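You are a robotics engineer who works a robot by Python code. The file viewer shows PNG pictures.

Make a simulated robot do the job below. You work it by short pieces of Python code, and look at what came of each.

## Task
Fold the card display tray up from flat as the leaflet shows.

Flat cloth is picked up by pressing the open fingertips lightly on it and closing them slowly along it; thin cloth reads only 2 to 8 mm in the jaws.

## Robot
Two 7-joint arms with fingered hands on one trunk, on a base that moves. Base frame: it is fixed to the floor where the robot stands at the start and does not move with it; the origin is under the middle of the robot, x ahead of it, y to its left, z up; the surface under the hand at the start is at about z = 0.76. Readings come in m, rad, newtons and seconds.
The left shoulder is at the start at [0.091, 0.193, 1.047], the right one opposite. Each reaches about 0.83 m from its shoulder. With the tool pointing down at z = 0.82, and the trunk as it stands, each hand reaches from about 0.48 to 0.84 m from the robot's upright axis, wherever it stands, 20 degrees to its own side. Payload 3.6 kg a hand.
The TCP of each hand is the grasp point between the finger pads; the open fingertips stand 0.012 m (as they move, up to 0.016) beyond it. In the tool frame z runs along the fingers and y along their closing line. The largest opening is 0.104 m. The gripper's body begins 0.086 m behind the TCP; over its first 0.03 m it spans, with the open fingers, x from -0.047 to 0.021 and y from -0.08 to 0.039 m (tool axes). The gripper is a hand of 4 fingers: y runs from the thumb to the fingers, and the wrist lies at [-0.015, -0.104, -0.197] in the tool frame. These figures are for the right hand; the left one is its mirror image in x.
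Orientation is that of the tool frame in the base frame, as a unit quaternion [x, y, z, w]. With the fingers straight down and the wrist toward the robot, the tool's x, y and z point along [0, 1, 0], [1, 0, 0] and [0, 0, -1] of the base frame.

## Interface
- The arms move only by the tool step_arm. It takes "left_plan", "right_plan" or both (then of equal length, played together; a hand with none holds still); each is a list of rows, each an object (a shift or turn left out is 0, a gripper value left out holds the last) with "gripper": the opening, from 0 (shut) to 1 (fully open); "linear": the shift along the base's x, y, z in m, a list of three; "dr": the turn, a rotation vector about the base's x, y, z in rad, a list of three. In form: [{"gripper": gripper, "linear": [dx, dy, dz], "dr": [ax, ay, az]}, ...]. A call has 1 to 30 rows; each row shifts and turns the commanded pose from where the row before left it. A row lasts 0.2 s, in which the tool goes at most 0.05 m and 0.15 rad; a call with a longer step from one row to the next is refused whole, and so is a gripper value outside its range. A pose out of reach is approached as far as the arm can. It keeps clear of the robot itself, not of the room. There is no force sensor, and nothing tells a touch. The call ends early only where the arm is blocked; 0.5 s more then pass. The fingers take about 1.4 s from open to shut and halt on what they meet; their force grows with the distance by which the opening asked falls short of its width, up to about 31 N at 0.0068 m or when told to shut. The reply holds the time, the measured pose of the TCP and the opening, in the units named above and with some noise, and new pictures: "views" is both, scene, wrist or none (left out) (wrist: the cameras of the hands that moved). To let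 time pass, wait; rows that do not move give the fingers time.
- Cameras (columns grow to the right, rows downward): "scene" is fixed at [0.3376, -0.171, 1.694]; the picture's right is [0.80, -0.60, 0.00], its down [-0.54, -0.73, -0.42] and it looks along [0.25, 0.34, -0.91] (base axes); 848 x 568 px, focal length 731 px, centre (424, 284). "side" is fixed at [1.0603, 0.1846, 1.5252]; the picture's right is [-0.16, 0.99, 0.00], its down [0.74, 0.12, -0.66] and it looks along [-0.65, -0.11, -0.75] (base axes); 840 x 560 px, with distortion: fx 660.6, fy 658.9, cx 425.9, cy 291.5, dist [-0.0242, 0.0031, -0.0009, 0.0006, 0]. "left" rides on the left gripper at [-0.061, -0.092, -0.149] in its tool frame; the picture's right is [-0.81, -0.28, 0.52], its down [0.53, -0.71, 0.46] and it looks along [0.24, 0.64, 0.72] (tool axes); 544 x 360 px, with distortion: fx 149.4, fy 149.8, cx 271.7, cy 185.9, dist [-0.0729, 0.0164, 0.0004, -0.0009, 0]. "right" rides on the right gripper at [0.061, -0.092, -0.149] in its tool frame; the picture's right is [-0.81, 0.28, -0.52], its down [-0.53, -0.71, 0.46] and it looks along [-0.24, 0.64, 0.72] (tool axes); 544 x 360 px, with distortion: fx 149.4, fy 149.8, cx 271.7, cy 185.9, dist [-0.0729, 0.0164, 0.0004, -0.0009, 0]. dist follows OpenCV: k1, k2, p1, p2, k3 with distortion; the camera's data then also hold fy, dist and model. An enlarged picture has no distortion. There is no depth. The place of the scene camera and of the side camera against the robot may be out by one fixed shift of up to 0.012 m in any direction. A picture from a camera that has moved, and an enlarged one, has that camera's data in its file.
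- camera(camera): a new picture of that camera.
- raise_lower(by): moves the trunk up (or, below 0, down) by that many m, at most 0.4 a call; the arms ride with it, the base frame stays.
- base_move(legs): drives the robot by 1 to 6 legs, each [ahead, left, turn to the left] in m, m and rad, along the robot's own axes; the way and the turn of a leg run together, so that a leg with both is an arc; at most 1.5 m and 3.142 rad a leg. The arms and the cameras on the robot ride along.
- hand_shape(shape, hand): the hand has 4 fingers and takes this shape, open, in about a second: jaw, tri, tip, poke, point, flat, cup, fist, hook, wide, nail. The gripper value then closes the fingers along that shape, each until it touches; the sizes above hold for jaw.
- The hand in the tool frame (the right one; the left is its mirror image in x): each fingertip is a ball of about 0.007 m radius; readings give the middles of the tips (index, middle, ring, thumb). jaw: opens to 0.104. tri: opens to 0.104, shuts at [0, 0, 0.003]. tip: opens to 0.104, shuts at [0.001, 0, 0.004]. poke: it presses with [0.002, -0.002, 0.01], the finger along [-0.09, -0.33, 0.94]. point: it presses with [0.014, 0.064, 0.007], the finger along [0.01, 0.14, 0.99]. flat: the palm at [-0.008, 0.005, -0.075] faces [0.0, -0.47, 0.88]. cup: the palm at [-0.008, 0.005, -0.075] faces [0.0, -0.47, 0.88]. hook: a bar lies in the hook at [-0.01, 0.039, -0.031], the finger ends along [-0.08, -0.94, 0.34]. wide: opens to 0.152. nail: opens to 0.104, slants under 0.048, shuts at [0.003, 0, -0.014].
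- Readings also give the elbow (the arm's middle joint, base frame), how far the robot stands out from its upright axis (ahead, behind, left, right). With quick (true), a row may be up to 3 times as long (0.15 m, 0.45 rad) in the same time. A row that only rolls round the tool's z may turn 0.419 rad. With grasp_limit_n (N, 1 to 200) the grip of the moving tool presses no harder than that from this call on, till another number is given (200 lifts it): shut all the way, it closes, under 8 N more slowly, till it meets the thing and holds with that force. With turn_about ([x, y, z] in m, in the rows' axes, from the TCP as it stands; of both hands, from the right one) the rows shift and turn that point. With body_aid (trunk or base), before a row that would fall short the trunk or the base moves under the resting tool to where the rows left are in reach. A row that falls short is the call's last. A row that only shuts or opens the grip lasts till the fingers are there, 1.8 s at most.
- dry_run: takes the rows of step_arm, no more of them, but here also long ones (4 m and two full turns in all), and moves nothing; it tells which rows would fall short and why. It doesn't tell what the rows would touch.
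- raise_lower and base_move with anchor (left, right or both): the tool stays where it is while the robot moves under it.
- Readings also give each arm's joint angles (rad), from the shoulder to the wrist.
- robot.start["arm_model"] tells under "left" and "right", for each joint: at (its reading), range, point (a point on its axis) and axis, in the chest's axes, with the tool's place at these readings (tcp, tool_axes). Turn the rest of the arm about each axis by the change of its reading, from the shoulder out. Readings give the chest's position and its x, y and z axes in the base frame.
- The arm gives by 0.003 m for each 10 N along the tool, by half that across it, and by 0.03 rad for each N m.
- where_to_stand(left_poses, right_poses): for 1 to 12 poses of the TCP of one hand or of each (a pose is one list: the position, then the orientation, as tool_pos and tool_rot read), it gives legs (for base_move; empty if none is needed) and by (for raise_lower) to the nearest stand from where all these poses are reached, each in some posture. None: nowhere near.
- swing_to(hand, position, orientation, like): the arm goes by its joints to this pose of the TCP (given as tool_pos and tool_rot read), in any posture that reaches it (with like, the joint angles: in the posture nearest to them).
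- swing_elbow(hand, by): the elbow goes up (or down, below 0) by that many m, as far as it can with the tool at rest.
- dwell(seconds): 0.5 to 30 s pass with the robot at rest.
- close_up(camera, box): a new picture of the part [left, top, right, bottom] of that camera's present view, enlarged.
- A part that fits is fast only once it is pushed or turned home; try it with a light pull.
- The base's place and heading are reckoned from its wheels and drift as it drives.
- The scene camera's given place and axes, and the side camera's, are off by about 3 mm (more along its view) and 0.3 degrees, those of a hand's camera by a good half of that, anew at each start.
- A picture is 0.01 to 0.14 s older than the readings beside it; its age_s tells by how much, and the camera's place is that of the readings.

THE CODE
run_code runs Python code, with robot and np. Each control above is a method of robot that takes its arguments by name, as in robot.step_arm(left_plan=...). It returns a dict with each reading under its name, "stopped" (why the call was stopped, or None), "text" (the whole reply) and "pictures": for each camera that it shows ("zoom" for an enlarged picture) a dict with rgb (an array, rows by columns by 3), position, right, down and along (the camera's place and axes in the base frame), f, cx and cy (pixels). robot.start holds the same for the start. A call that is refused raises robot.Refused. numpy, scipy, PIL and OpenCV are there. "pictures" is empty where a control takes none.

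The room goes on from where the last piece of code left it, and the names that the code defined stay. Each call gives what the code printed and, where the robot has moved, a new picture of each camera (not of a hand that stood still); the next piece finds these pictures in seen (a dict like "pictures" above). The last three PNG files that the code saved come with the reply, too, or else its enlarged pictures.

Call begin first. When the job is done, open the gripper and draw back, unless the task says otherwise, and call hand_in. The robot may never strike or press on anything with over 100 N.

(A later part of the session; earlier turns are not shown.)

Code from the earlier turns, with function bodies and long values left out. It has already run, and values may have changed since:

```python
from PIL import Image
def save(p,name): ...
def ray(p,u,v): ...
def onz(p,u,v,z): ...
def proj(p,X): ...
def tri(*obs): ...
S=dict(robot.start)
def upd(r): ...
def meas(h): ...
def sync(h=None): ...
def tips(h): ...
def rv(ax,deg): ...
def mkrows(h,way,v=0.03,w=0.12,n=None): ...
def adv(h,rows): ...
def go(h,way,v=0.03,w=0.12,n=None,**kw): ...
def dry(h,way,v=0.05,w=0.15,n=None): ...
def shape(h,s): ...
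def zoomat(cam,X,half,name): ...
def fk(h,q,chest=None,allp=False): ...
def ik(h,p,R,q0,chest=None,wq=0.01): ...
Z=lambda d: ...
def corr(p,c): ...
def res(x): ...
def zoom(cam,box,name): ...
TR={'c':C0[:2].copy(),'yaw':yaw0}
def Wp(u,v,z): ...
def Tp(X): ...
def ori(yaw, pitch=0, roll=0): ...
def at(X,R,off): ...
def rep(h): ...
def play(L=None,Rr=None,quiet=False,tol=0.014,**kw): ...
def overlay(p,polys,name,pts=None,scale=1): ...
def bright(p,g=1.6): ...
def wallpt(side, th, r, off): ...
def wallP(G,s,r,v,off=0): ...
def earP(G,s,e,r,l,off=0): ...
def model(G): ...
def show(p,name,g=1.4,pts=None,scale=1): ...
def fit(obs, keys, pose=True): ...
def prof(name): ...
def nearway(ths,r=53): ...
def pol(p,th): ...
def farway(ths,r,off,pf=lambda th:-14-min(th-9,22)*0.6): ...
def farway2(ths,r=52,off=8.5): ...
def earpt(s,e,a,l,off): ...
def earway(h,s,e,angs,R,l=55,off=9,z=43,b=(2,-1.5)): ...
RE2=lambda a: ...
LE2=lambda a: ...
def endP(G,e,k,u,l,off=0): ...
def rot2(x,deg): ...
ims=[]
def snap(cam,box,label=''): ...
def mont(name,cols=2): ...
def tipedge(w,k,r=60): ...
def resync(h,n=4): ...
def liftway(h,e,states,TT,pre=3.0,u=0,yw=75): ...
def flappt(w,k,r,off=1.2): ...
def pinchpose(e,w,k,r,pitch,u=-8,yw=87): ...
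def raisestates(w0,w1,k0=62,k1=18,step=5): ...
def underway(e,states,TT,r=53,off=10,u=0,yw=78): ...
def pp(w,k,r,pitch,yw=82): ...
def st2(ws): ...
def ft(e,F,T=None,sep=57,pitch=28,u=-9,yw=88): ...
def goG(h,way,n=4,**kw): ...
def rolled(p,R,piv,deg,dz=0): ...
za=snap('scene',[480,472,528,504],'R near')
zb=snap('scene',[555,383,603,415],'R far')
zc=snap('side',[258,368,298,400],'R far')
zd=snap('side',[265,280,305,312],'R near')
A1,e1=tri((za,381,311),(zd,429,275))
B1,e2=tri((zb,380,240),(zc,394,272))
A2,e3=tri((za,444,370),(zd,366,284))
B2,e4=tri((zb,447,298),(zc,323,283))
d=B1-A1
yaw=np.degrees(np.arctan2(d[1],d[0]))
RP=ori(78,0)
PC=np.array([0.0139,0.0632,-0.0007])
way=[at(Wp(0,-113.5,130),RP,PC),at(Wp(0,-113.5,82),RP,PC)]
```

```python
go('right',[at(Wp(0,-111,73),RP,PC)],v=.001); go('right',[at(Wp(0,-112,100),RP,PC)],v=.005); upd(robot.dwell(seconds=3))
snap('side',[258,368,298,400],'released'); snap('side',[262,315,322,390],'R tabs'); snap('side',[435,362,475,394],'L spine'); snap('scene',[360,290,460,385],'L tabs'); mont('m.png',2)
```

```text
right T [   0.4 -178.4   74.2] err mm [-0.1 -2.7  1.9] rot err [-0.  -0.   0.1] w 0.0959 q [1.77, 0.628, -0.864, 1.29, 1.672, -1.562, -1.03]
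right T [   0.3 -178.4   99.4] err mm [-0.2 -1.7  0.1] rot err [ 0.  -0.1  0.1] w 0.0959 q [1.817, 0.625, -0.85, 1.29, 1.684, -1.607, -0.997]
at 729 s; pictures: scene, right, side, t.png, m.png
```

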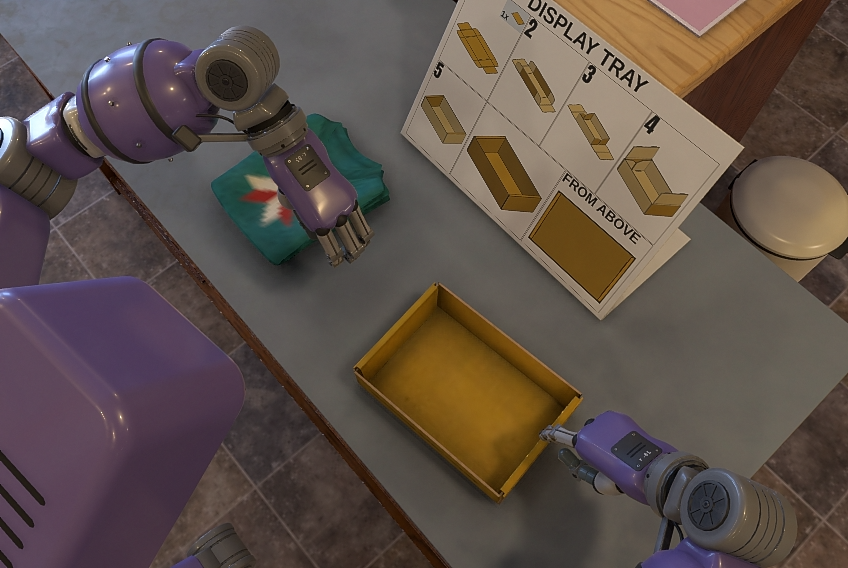

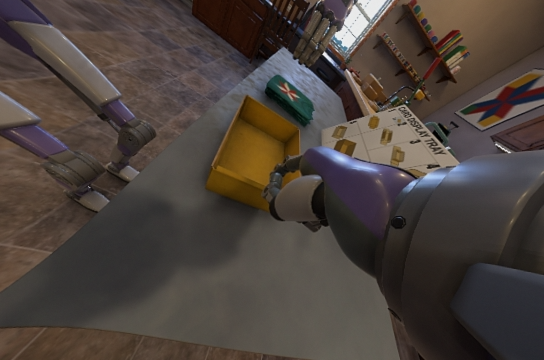

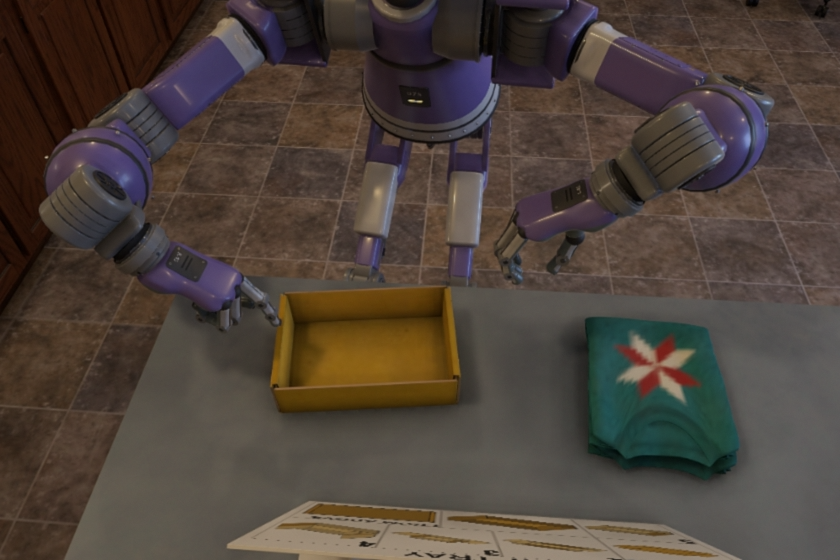

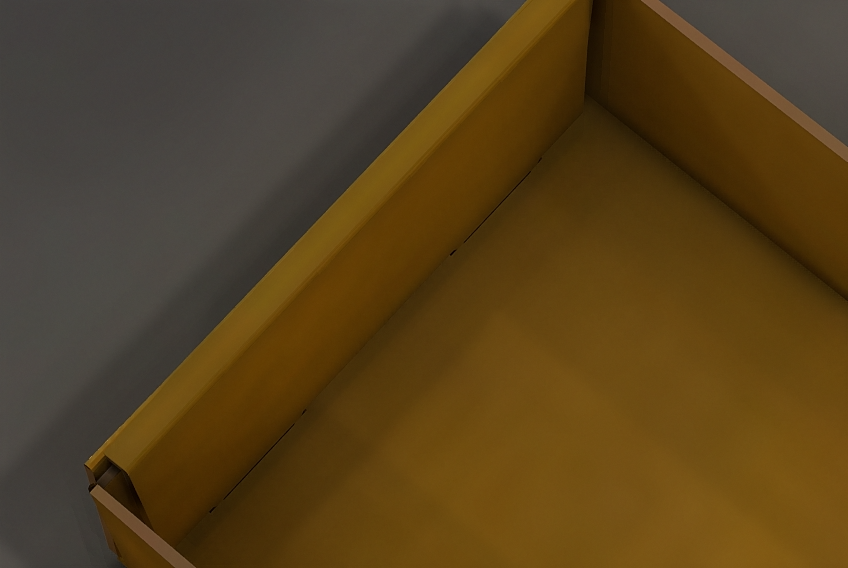

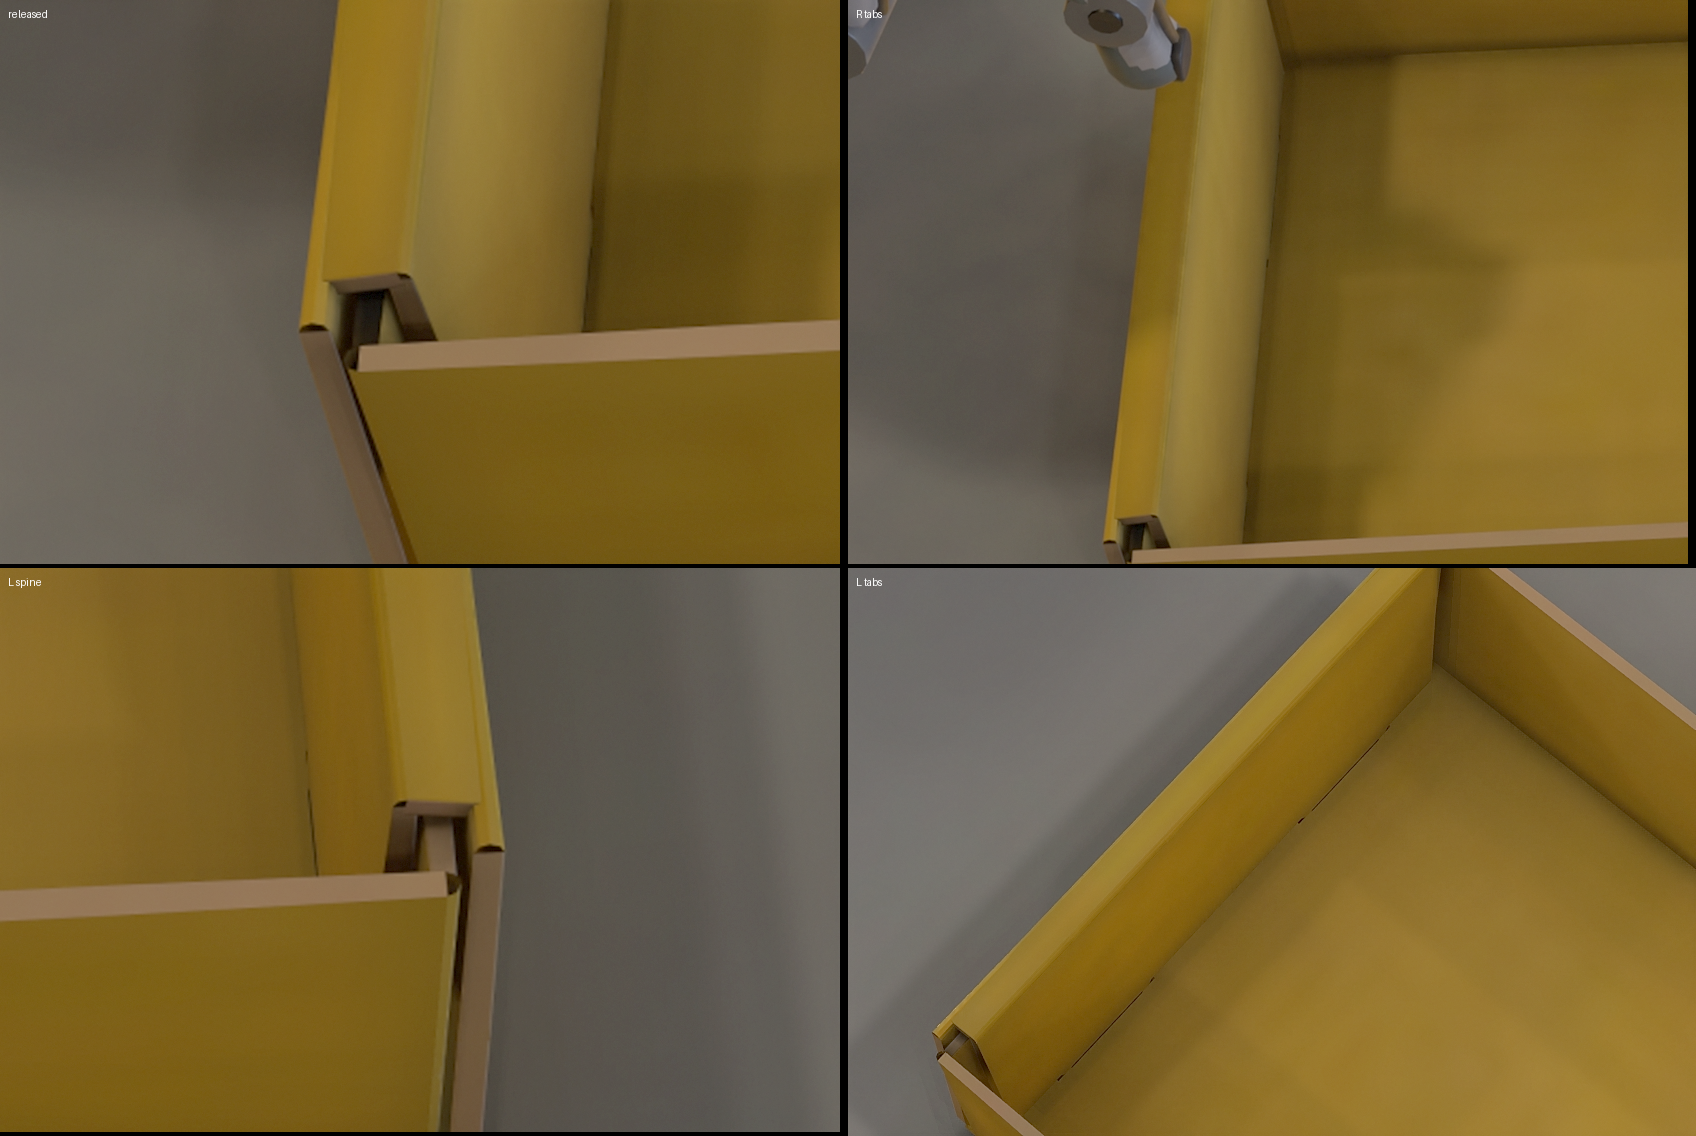

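```python
go('right',[at(Wp(0,-115,140),RP,PC),at(Wp(-10,-190,190),ori(70),PC)],v=.02)
za=snap('scene',[340,352,388,384],'L near'); zb=snap('scene',[412,270,460,302],'L far')
zc=snap('side',[435,362,475,394],'L far'); zd=snap('side',[428,275,468,307],'L near'); mont('m.png',2)
shape('left','point'); resync('left')
LP=ori(-95,0); PCL=np.array([-0.0139,0.0632,-0.0007])
wayL=[at(Wp(0,114,140),LP,PCL),at(Wp(0,114,85),LP,PCL)]
print(dry('left',wayL+[at(Wp(0,114,60),LP,PCL)],n=1))
```

```text
right T [ -18.5 -257.5  188.9] err mm [ 0.1 -3.3 -0.4] rot err [ 0.1 -0.1 -0.1] w 0.0959 q [1.977, 0.749, -0.789, 1.227, 1.751, -1.745, -0.929]
left point [[-0.0138, 0.0643, -0.0005], [0.0109, -0.0082, -0.0519], [0.0249, -0.0104, -0.0599], [-0.019, 0.0321, -0.0257]] 0.0001
resync left [[-1.8, -1.7, -3.4], [-1.8, -1.8, -3.4], [-1.8, -1.8, -3.4], [-1.8, -1.8, -3.4]]
every row is in reach
left fingertips at the last pose, as now bent (base frame): [[0.522, 0.134, 0.822], [0.537, 0.207, 0.881], [0.551, 0.211, 0.886], [0.514, 0.165, 0.85]]
at 734 s; pictures: scene, right, left, side, t.png, m.png
```

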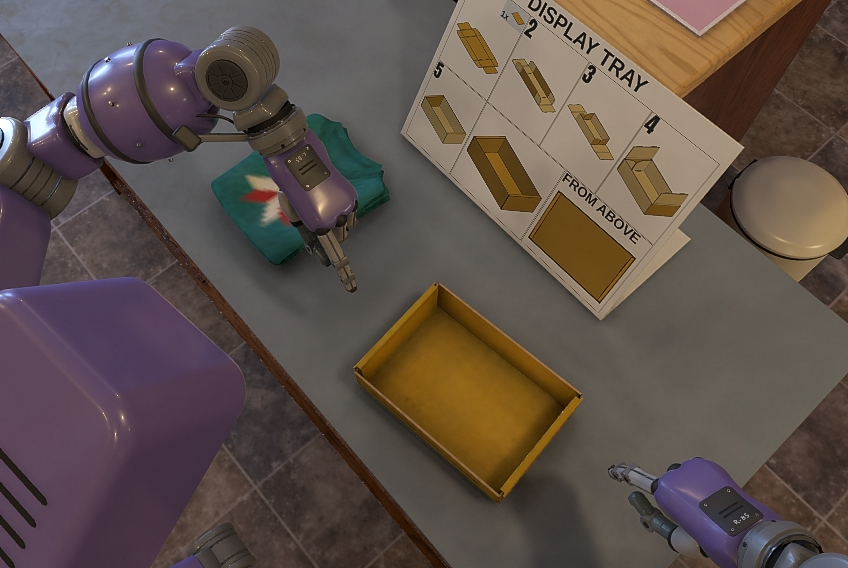

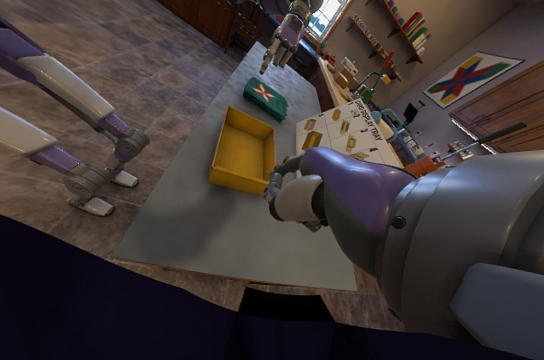

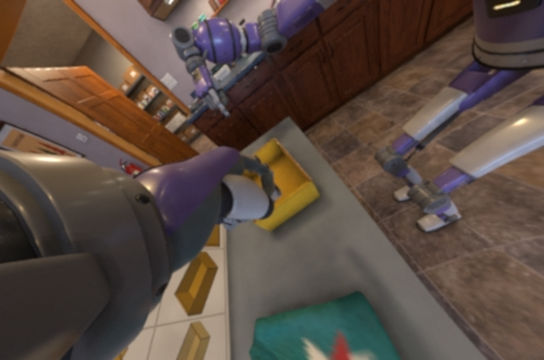

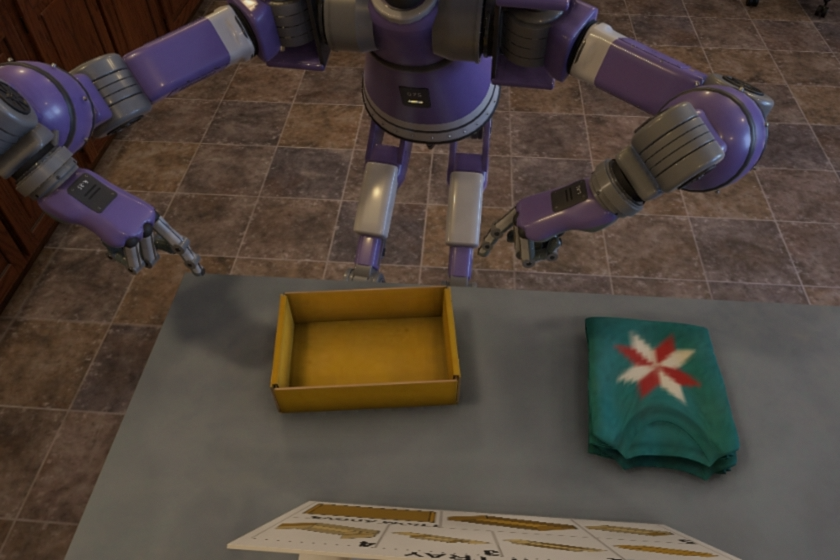

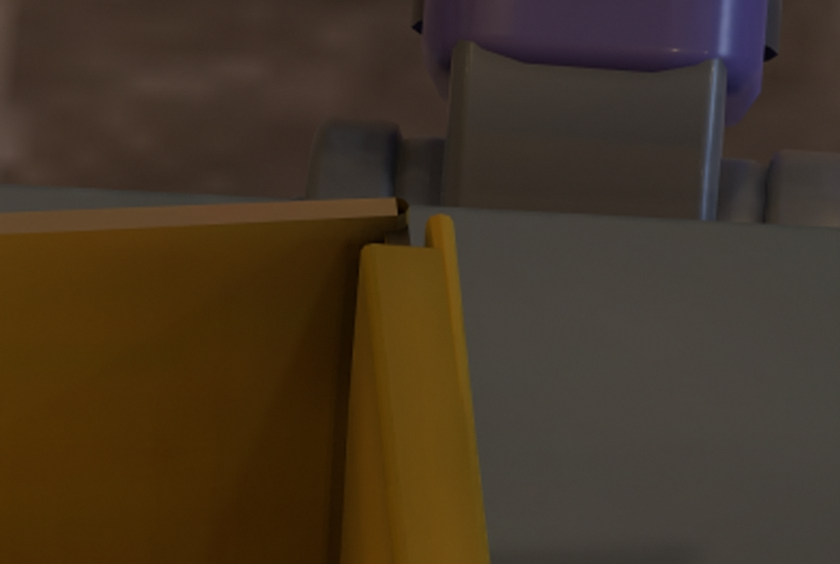

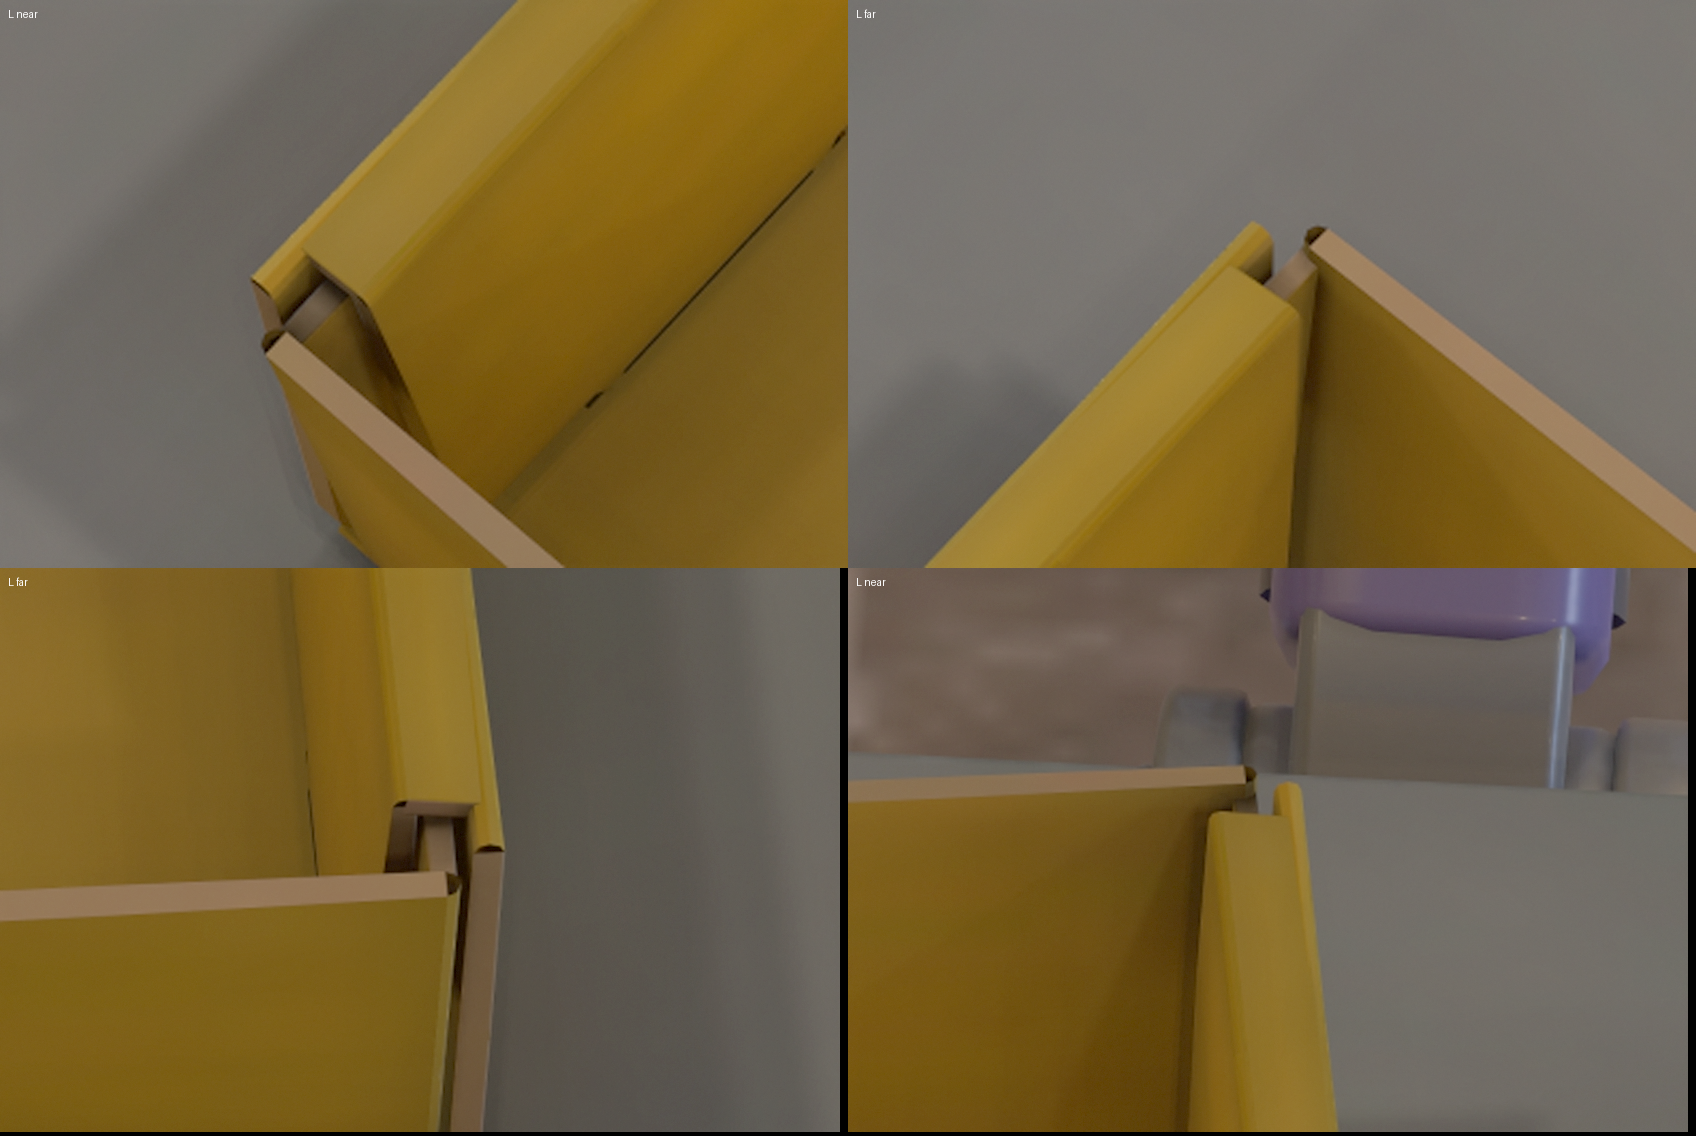

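```python
A1,e1=tri((za,358,290),(zd,373,244)); B1,e2=tri((zb,438,304),(zc,407,233))
A2,e3=tri((za,303,248),(zd,442,248)); B2,e4=tri((zb,382,266),(zc,479,235))
print([Tp(x) for x in (A1,B1,A2,B2)],e1,e2,e3,e4)
vL=(Tp(A1)[1]+Tp(B1)[1])/2; print(vL)
go('left',[at(Wp(0,vL+1.5,140),LP,PCL),at(Wp(0,vL+1.5,80),LP,PCL)],v=.012); resync('left')
go('left',[at(Wp(0,vL+1.5,74),LP,PCL)],v=.002); upd(robot.dwell(seconds=0.5)); rep('left'); print(Tp(tips('left')[0]))
snap('side',[425,305,485,355],'side'); snap('scene',[360,295,432,343],'scene'); mont('m.png',2)
```

```text
[array([-73.1, 111.2,  64.8]), array([ 73.7, 111.2,  64.4]), array([-73.2, 117.4,  63.5]), array([ 73.6, 117.2,  63.5])] [0.0002, 0.0002] [0.0001, 0.0001] [0.0001, 0.0001] [0.0001, 0.0001]
111.2
left T [ 20.6 176.3  80.4] err mm [1.3 1.9 1.1] rot err [ 0.  -0.1 -0.2] w 0.0001 q [1.806, 0.974, -1.045, 1.642, 1.848, -1.349, -0.855]
resync left [[1.2, 1.9, 1.3], [1.3, 1.9, 1.3], [1.3, 1.8, 1.3], [1.3, 1.8, 1.3]]
left T [ 19.4 173.5  72.8] err mm [ 0.1 -0.9 -0.5] rot err [ 0.  -0.1 -0.2] w 0.0001 q [1.791, 0.972, -1.049, 1.649, 1.84, -1.333, -0.857]
left T [ 19.5 173.7  73. ] err mm [ 0.1 -0.7 -0.3] rot err [ 0.  -0.1 -0.2] w 0.0001 q [1.791, 0.972, -1.049, 1.649, 1.84, -1.333, -0.857]
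[  0.3 111.8  72.8]
at 741 s; pictures: scene, left, side, t.png, m.png
```

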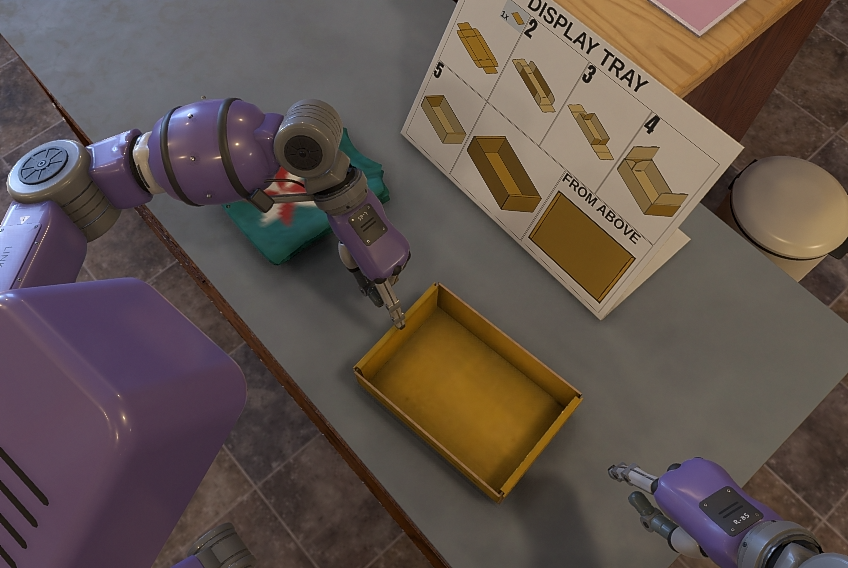

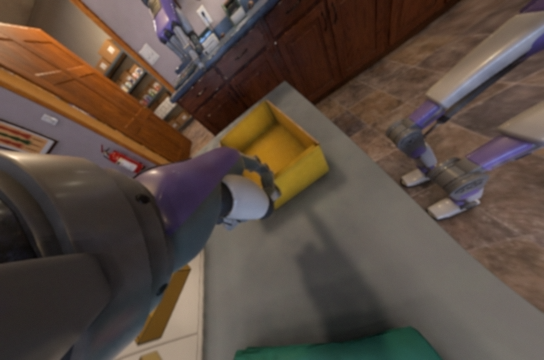

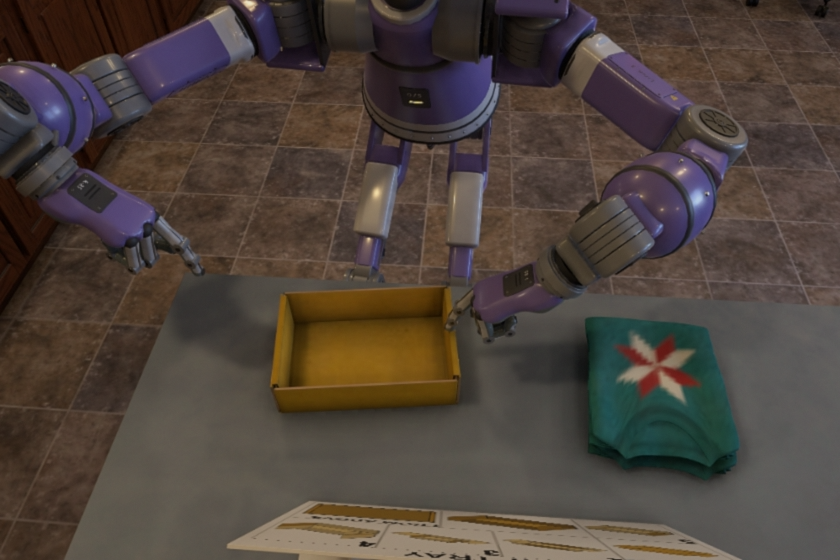

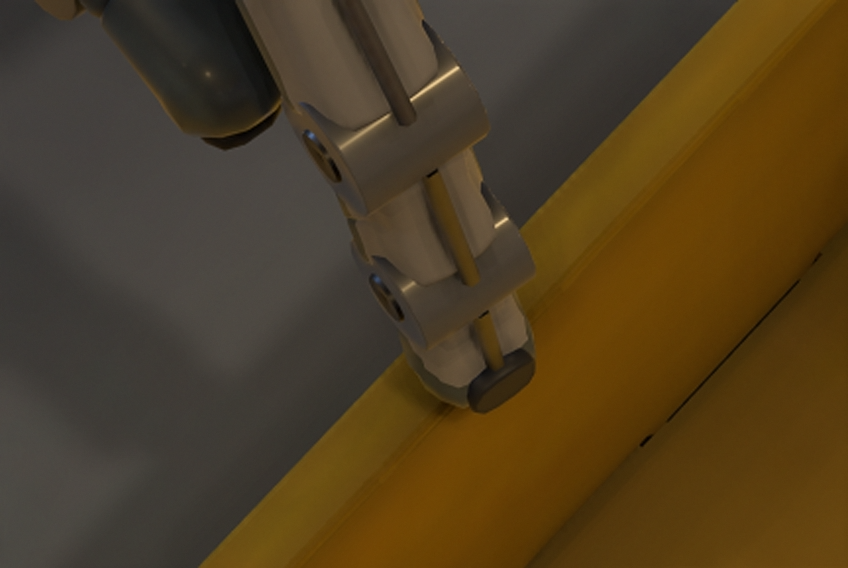

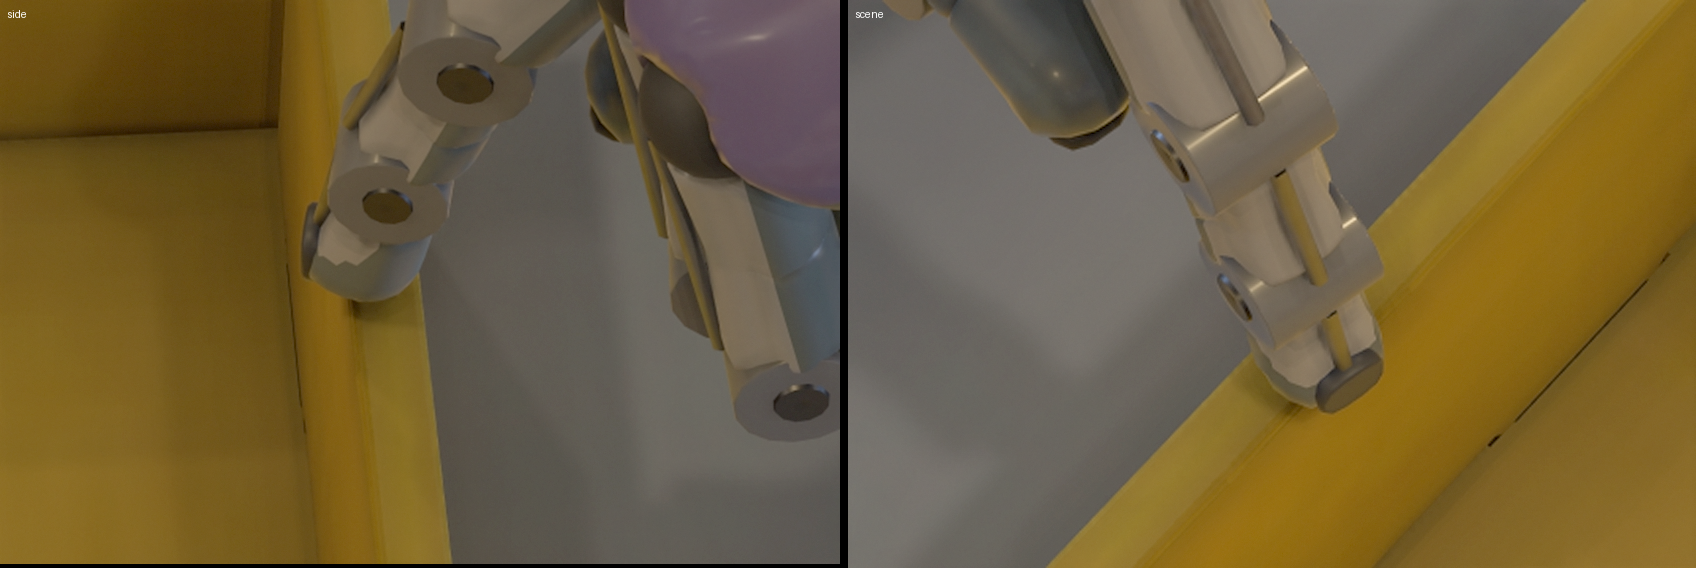

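```python
go('left',[at(Wp(0,vL+2.3,73.5),LP,PCL)],v=.001)
for z,v in ((67,3.3),(62.5,4.2)):
    go('left',[at(Wp(0,vL+v,z),LP,PCL)],v=.001); upd(robot.dwell(seconds=0.5)); rep('left'); print(Tp(tips('left')[0]))
snap('side',[435,362,475,394],'pressed'); snap('scene',[340,352,388,384],'pressed')
go('left',[at(Wp(0,vL+2.3,74),LP,PCL)],v=.001); go('left',[at(Wp(0,vL+2.3,100),LP,PCL)],v=.005); upd(robot.dwell(seconds=2))
snap('side',[435,362,475,394],'released'); snap('scene',[340,352,388,384],'released'); mont('m.png',2)
```

```text
left T [ 20.6 175.3  73.8] err mm [1.3 0.1 1. ] rot err [ 0.  -0.1 -0.2] w 0.0001 q [1.791, 0.972, -1.047, 1.644, 1.84, -1.335, -0.859]
left T [ 21.9 175.8  69.3] err mm [ 2.5 -0.5  3. ] rot err [-0.4 -0.1 -0.2] w 0.0001 q [1.775, 0.976, -1.044, 1.644, 1.843, -1.323, -0.871]
left T [ 21.9 175.5  69.5] err mm [ 2.6 -0.7  3.2] rot err [-0.6 -0.3 -0.2] w 0.096 q [1.775, 0.976, -1.044, 1.644, 1.845, -1.321, -0.871]
[  2.  113.3  69.8]
left T [ 21.5 175.9  67.4] err mm [ 2.1 -1.2  5.6] rot err [-1.2  0.   0.2] w 0.0002 q [1.766, 0.977, -1.038, 1.635, 1.852, -1.316, -0.876]
left T [ 21.3 175.9  67.8] err mm [ 1.9 -1.3  6. ] rot err [-1.3  0.   0.1] w 0.0002 q [1.766, 0.977, -1.038, 1.635, 1.854, -1.316, -0.878]
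[  2.3 113.5  69.2]
left T [ 19.7 172.5  75.7] err mm [ 0.3 -2.8  2.4] rot err [0.1 0.2 0.1] w 0.0963 q [1.789, 0.97, -1.04, 1.651, 1.834, -1.34, -0.841]
left T [ 21.1 174.3 100.1] err mm [ 1.8 -1.   0.8] rot err [0.2 0.2 0.3] w 0.0001 q [1.834, 0.962, -1.019, 1.644, 1.85, -1.391, -0.812]
at 751 s; pictures: scene, left, side, t.png, m.png
```

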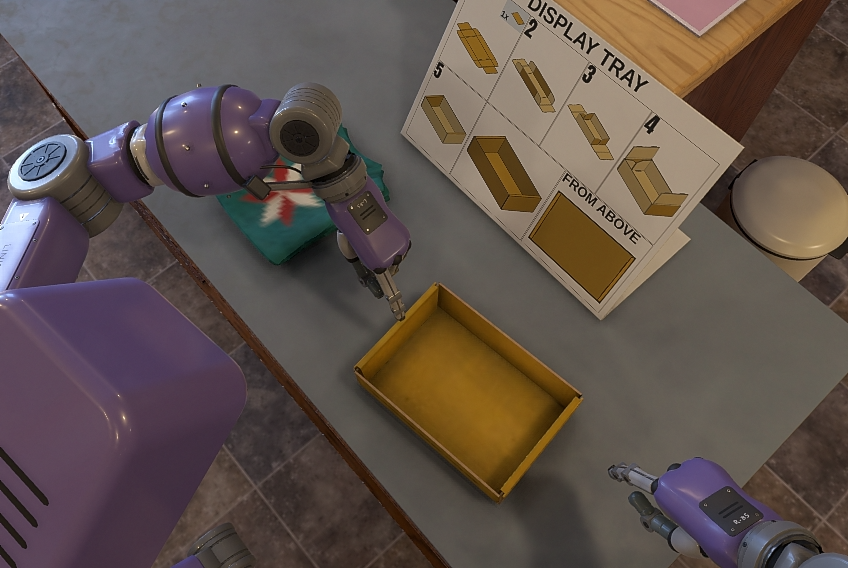

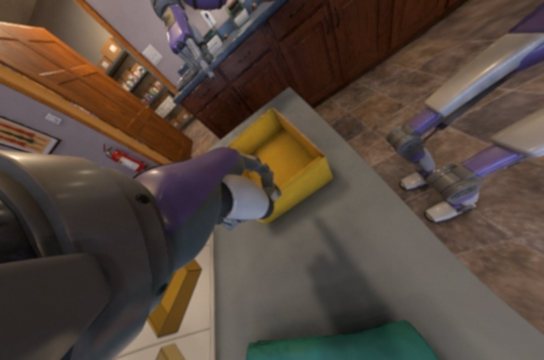

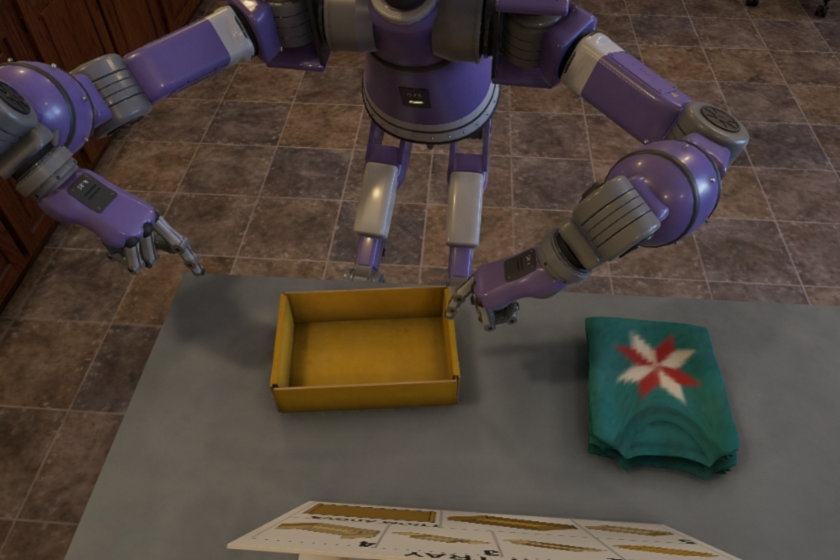

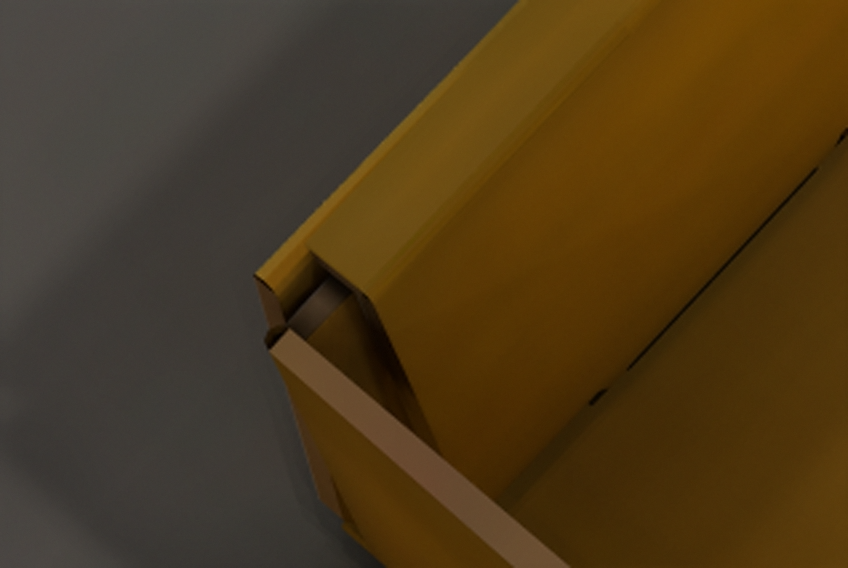

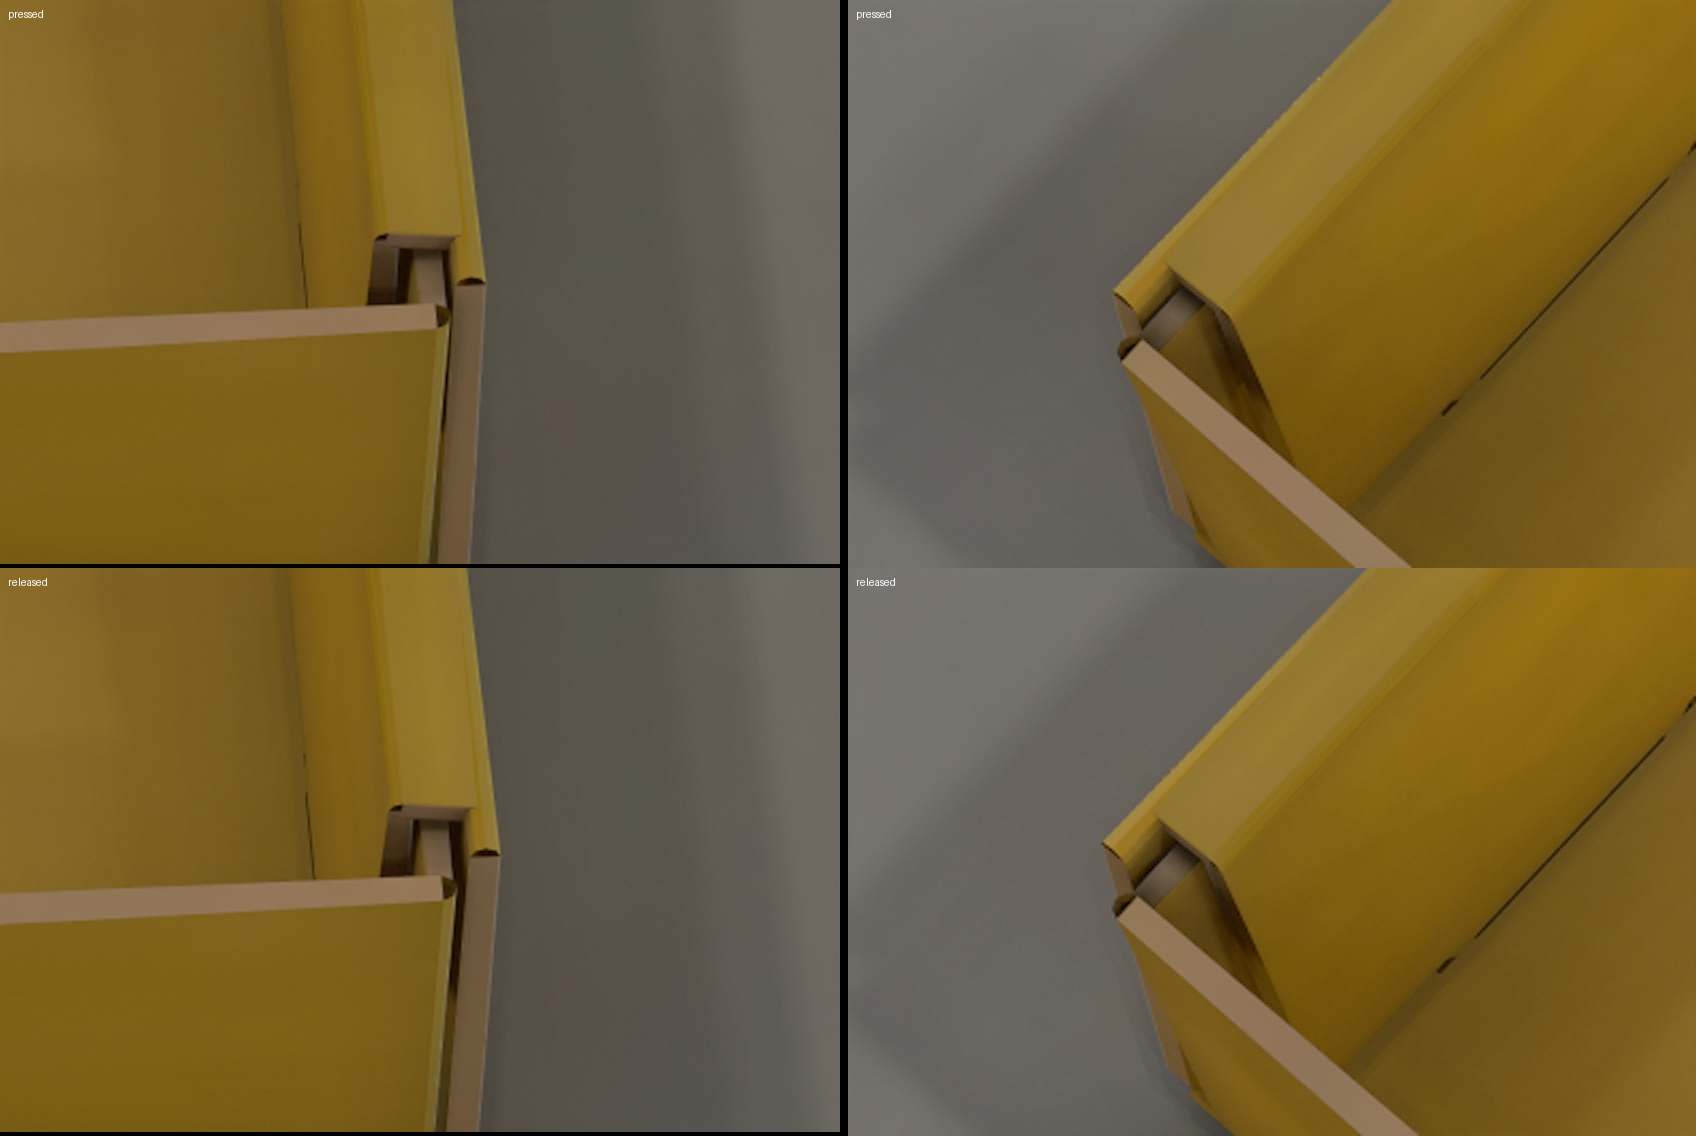

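```python
go('left',[at(Wp(0,vL+3,150),LP,PCL),at(Wp(10,185,200),LP,PCL)],v=.02)
shape('left','jaw'); shape('right','jaw')
play(L=[{'gripper':1.0}],Rr=[{'gripper':1.0}])
upd(robot.dwell(seconds=15))
print(S['left_grip_width'],S['right_grip_width'])
snap('side',[240,260,500,430],'side'); snap('scene',[330,270,620,520],'scene')
ims.append(Image.fromarray(robot.start['pictures']['scene']['rgb'])); ims.append(Image.fromarray(robot.camera(camera='scene')['pictures']['scene']['rgb']))
mont('m.png',2)
```

```text
left T [ 30.8 246.4 199.7] err mm [ 1.4 -0.3  0.4] rot err [0.1 0.4 0.2] w 0.0001 q [2.002, 1.023, -0.922, 1.491, 1.967, -1.667, -0.873]
left jaw [[-0.0059, 0.059, 0.0032], [0.0107, 0.056, 0.004], [0.0259, 0.053, 0.0014], [-0.0007, -0.0568, 0.0032]] 0.0979
right jaw [[0.0064, 0.0569, 0.003], [-0.0108, 0.0558, 0.0048], [-0.0271, 0.0523, 0.002], [0.0006, -0.0569, 0.003]] 0.0988
left T [ 31.  246.1 199.5] err mm [ 1.7 -0.7  0.2] rot err [0.2 0.2 0.3] w 0.1036 q [2.004, 1.021, -0.923, 1.492, 1.965, -1.667, -0.871]
right T [ -18.3 -255.8  190.2] err mm [ 0.3 -1.6  0.9] rot err [-0.  -0.1 -0.1] w 0.098 q [1.974, 0.749, -0.791, 1.227, 1.749, -1.744, -0.93]
0.1036 0.098
at 771 s; pictures: scene, left, side, t.png, m.png
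```

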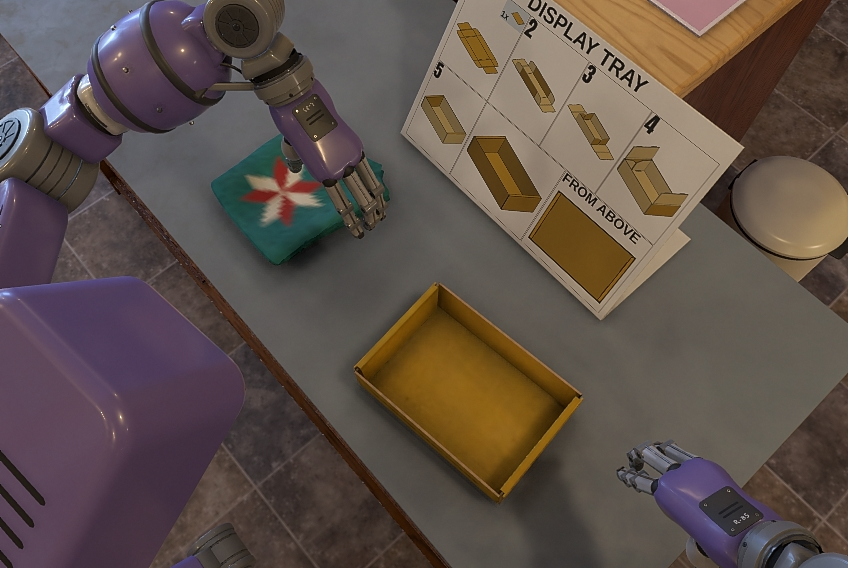

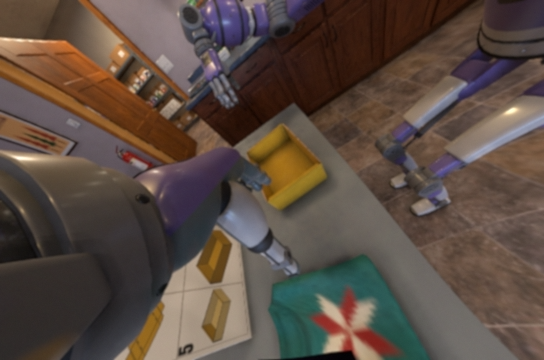

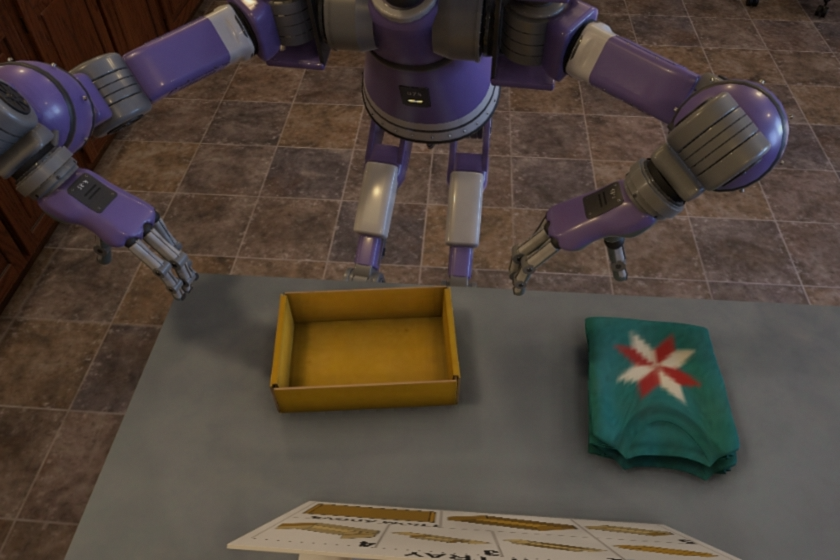

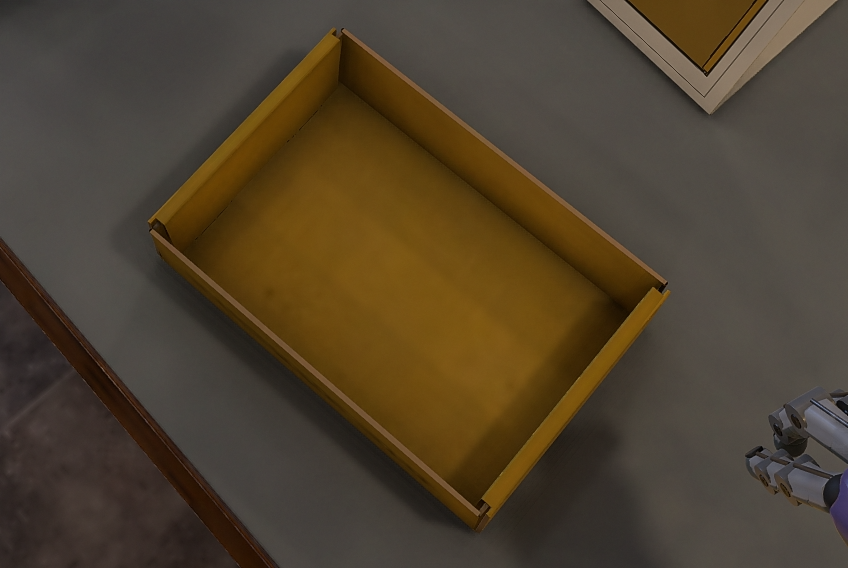

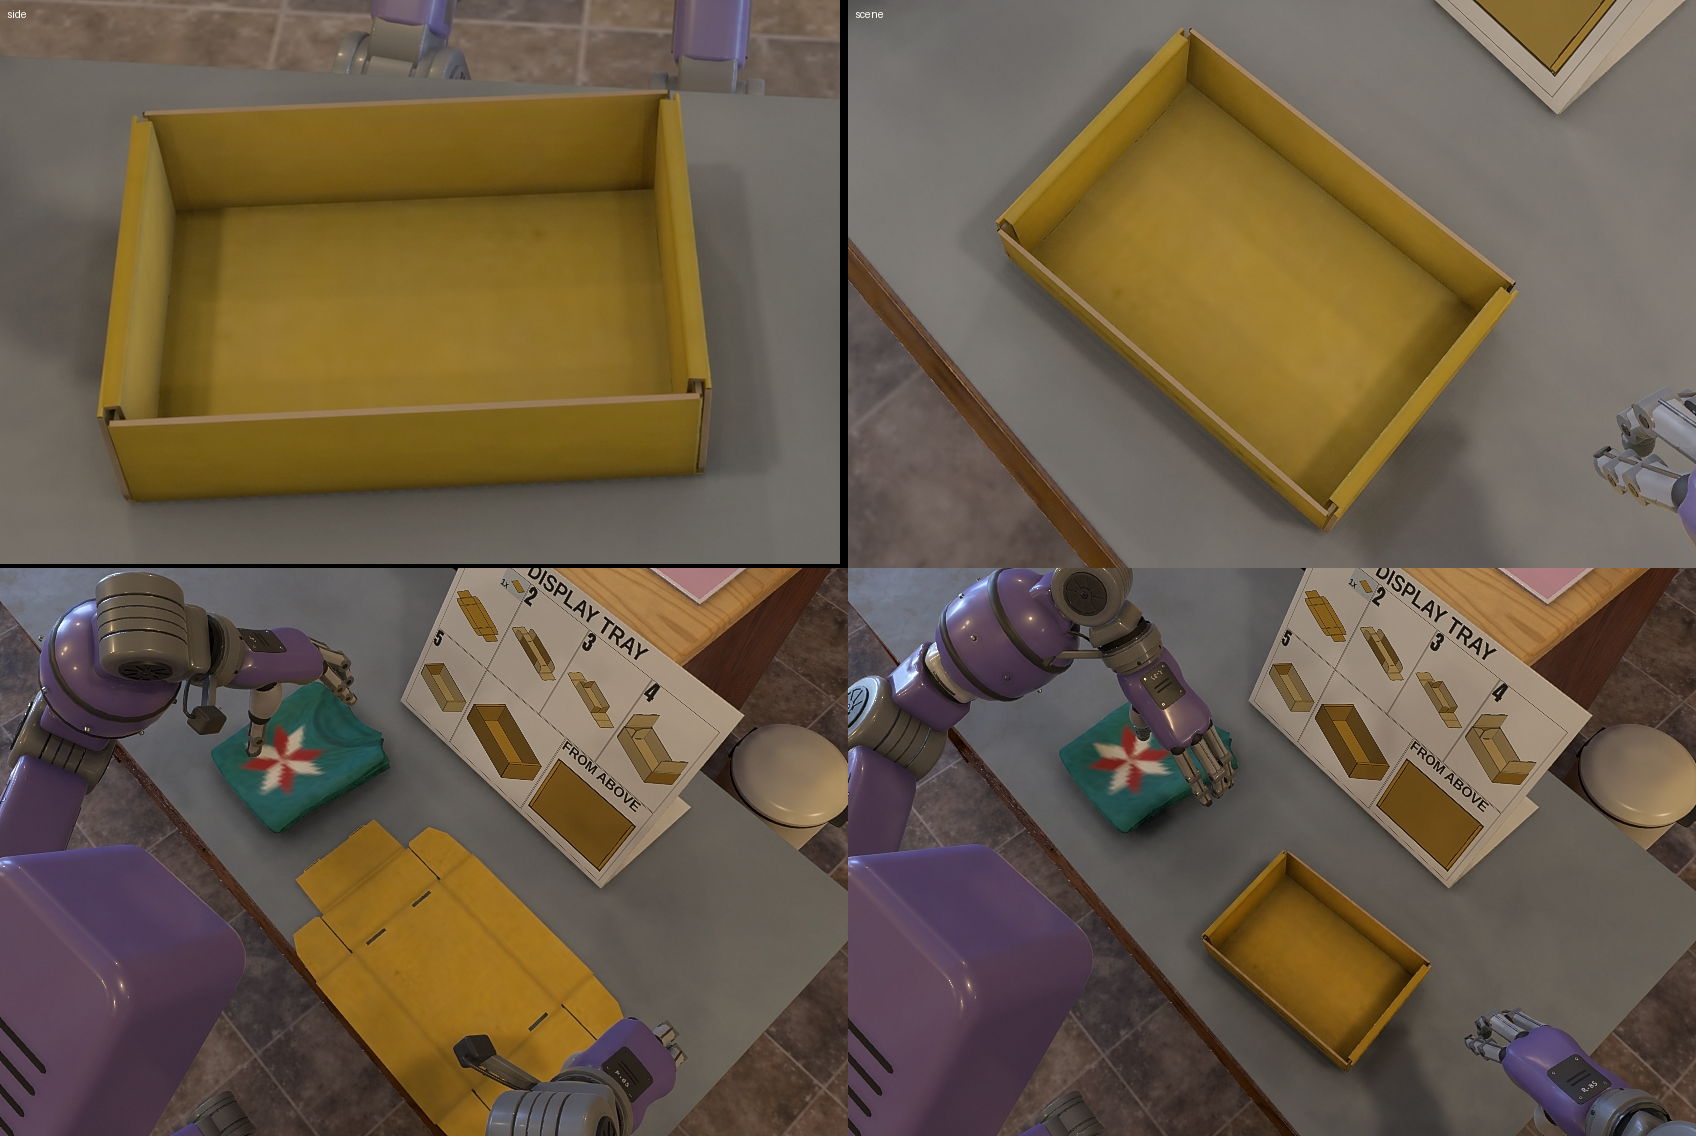

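Request:
hand_in()

```text
Handed in.
```

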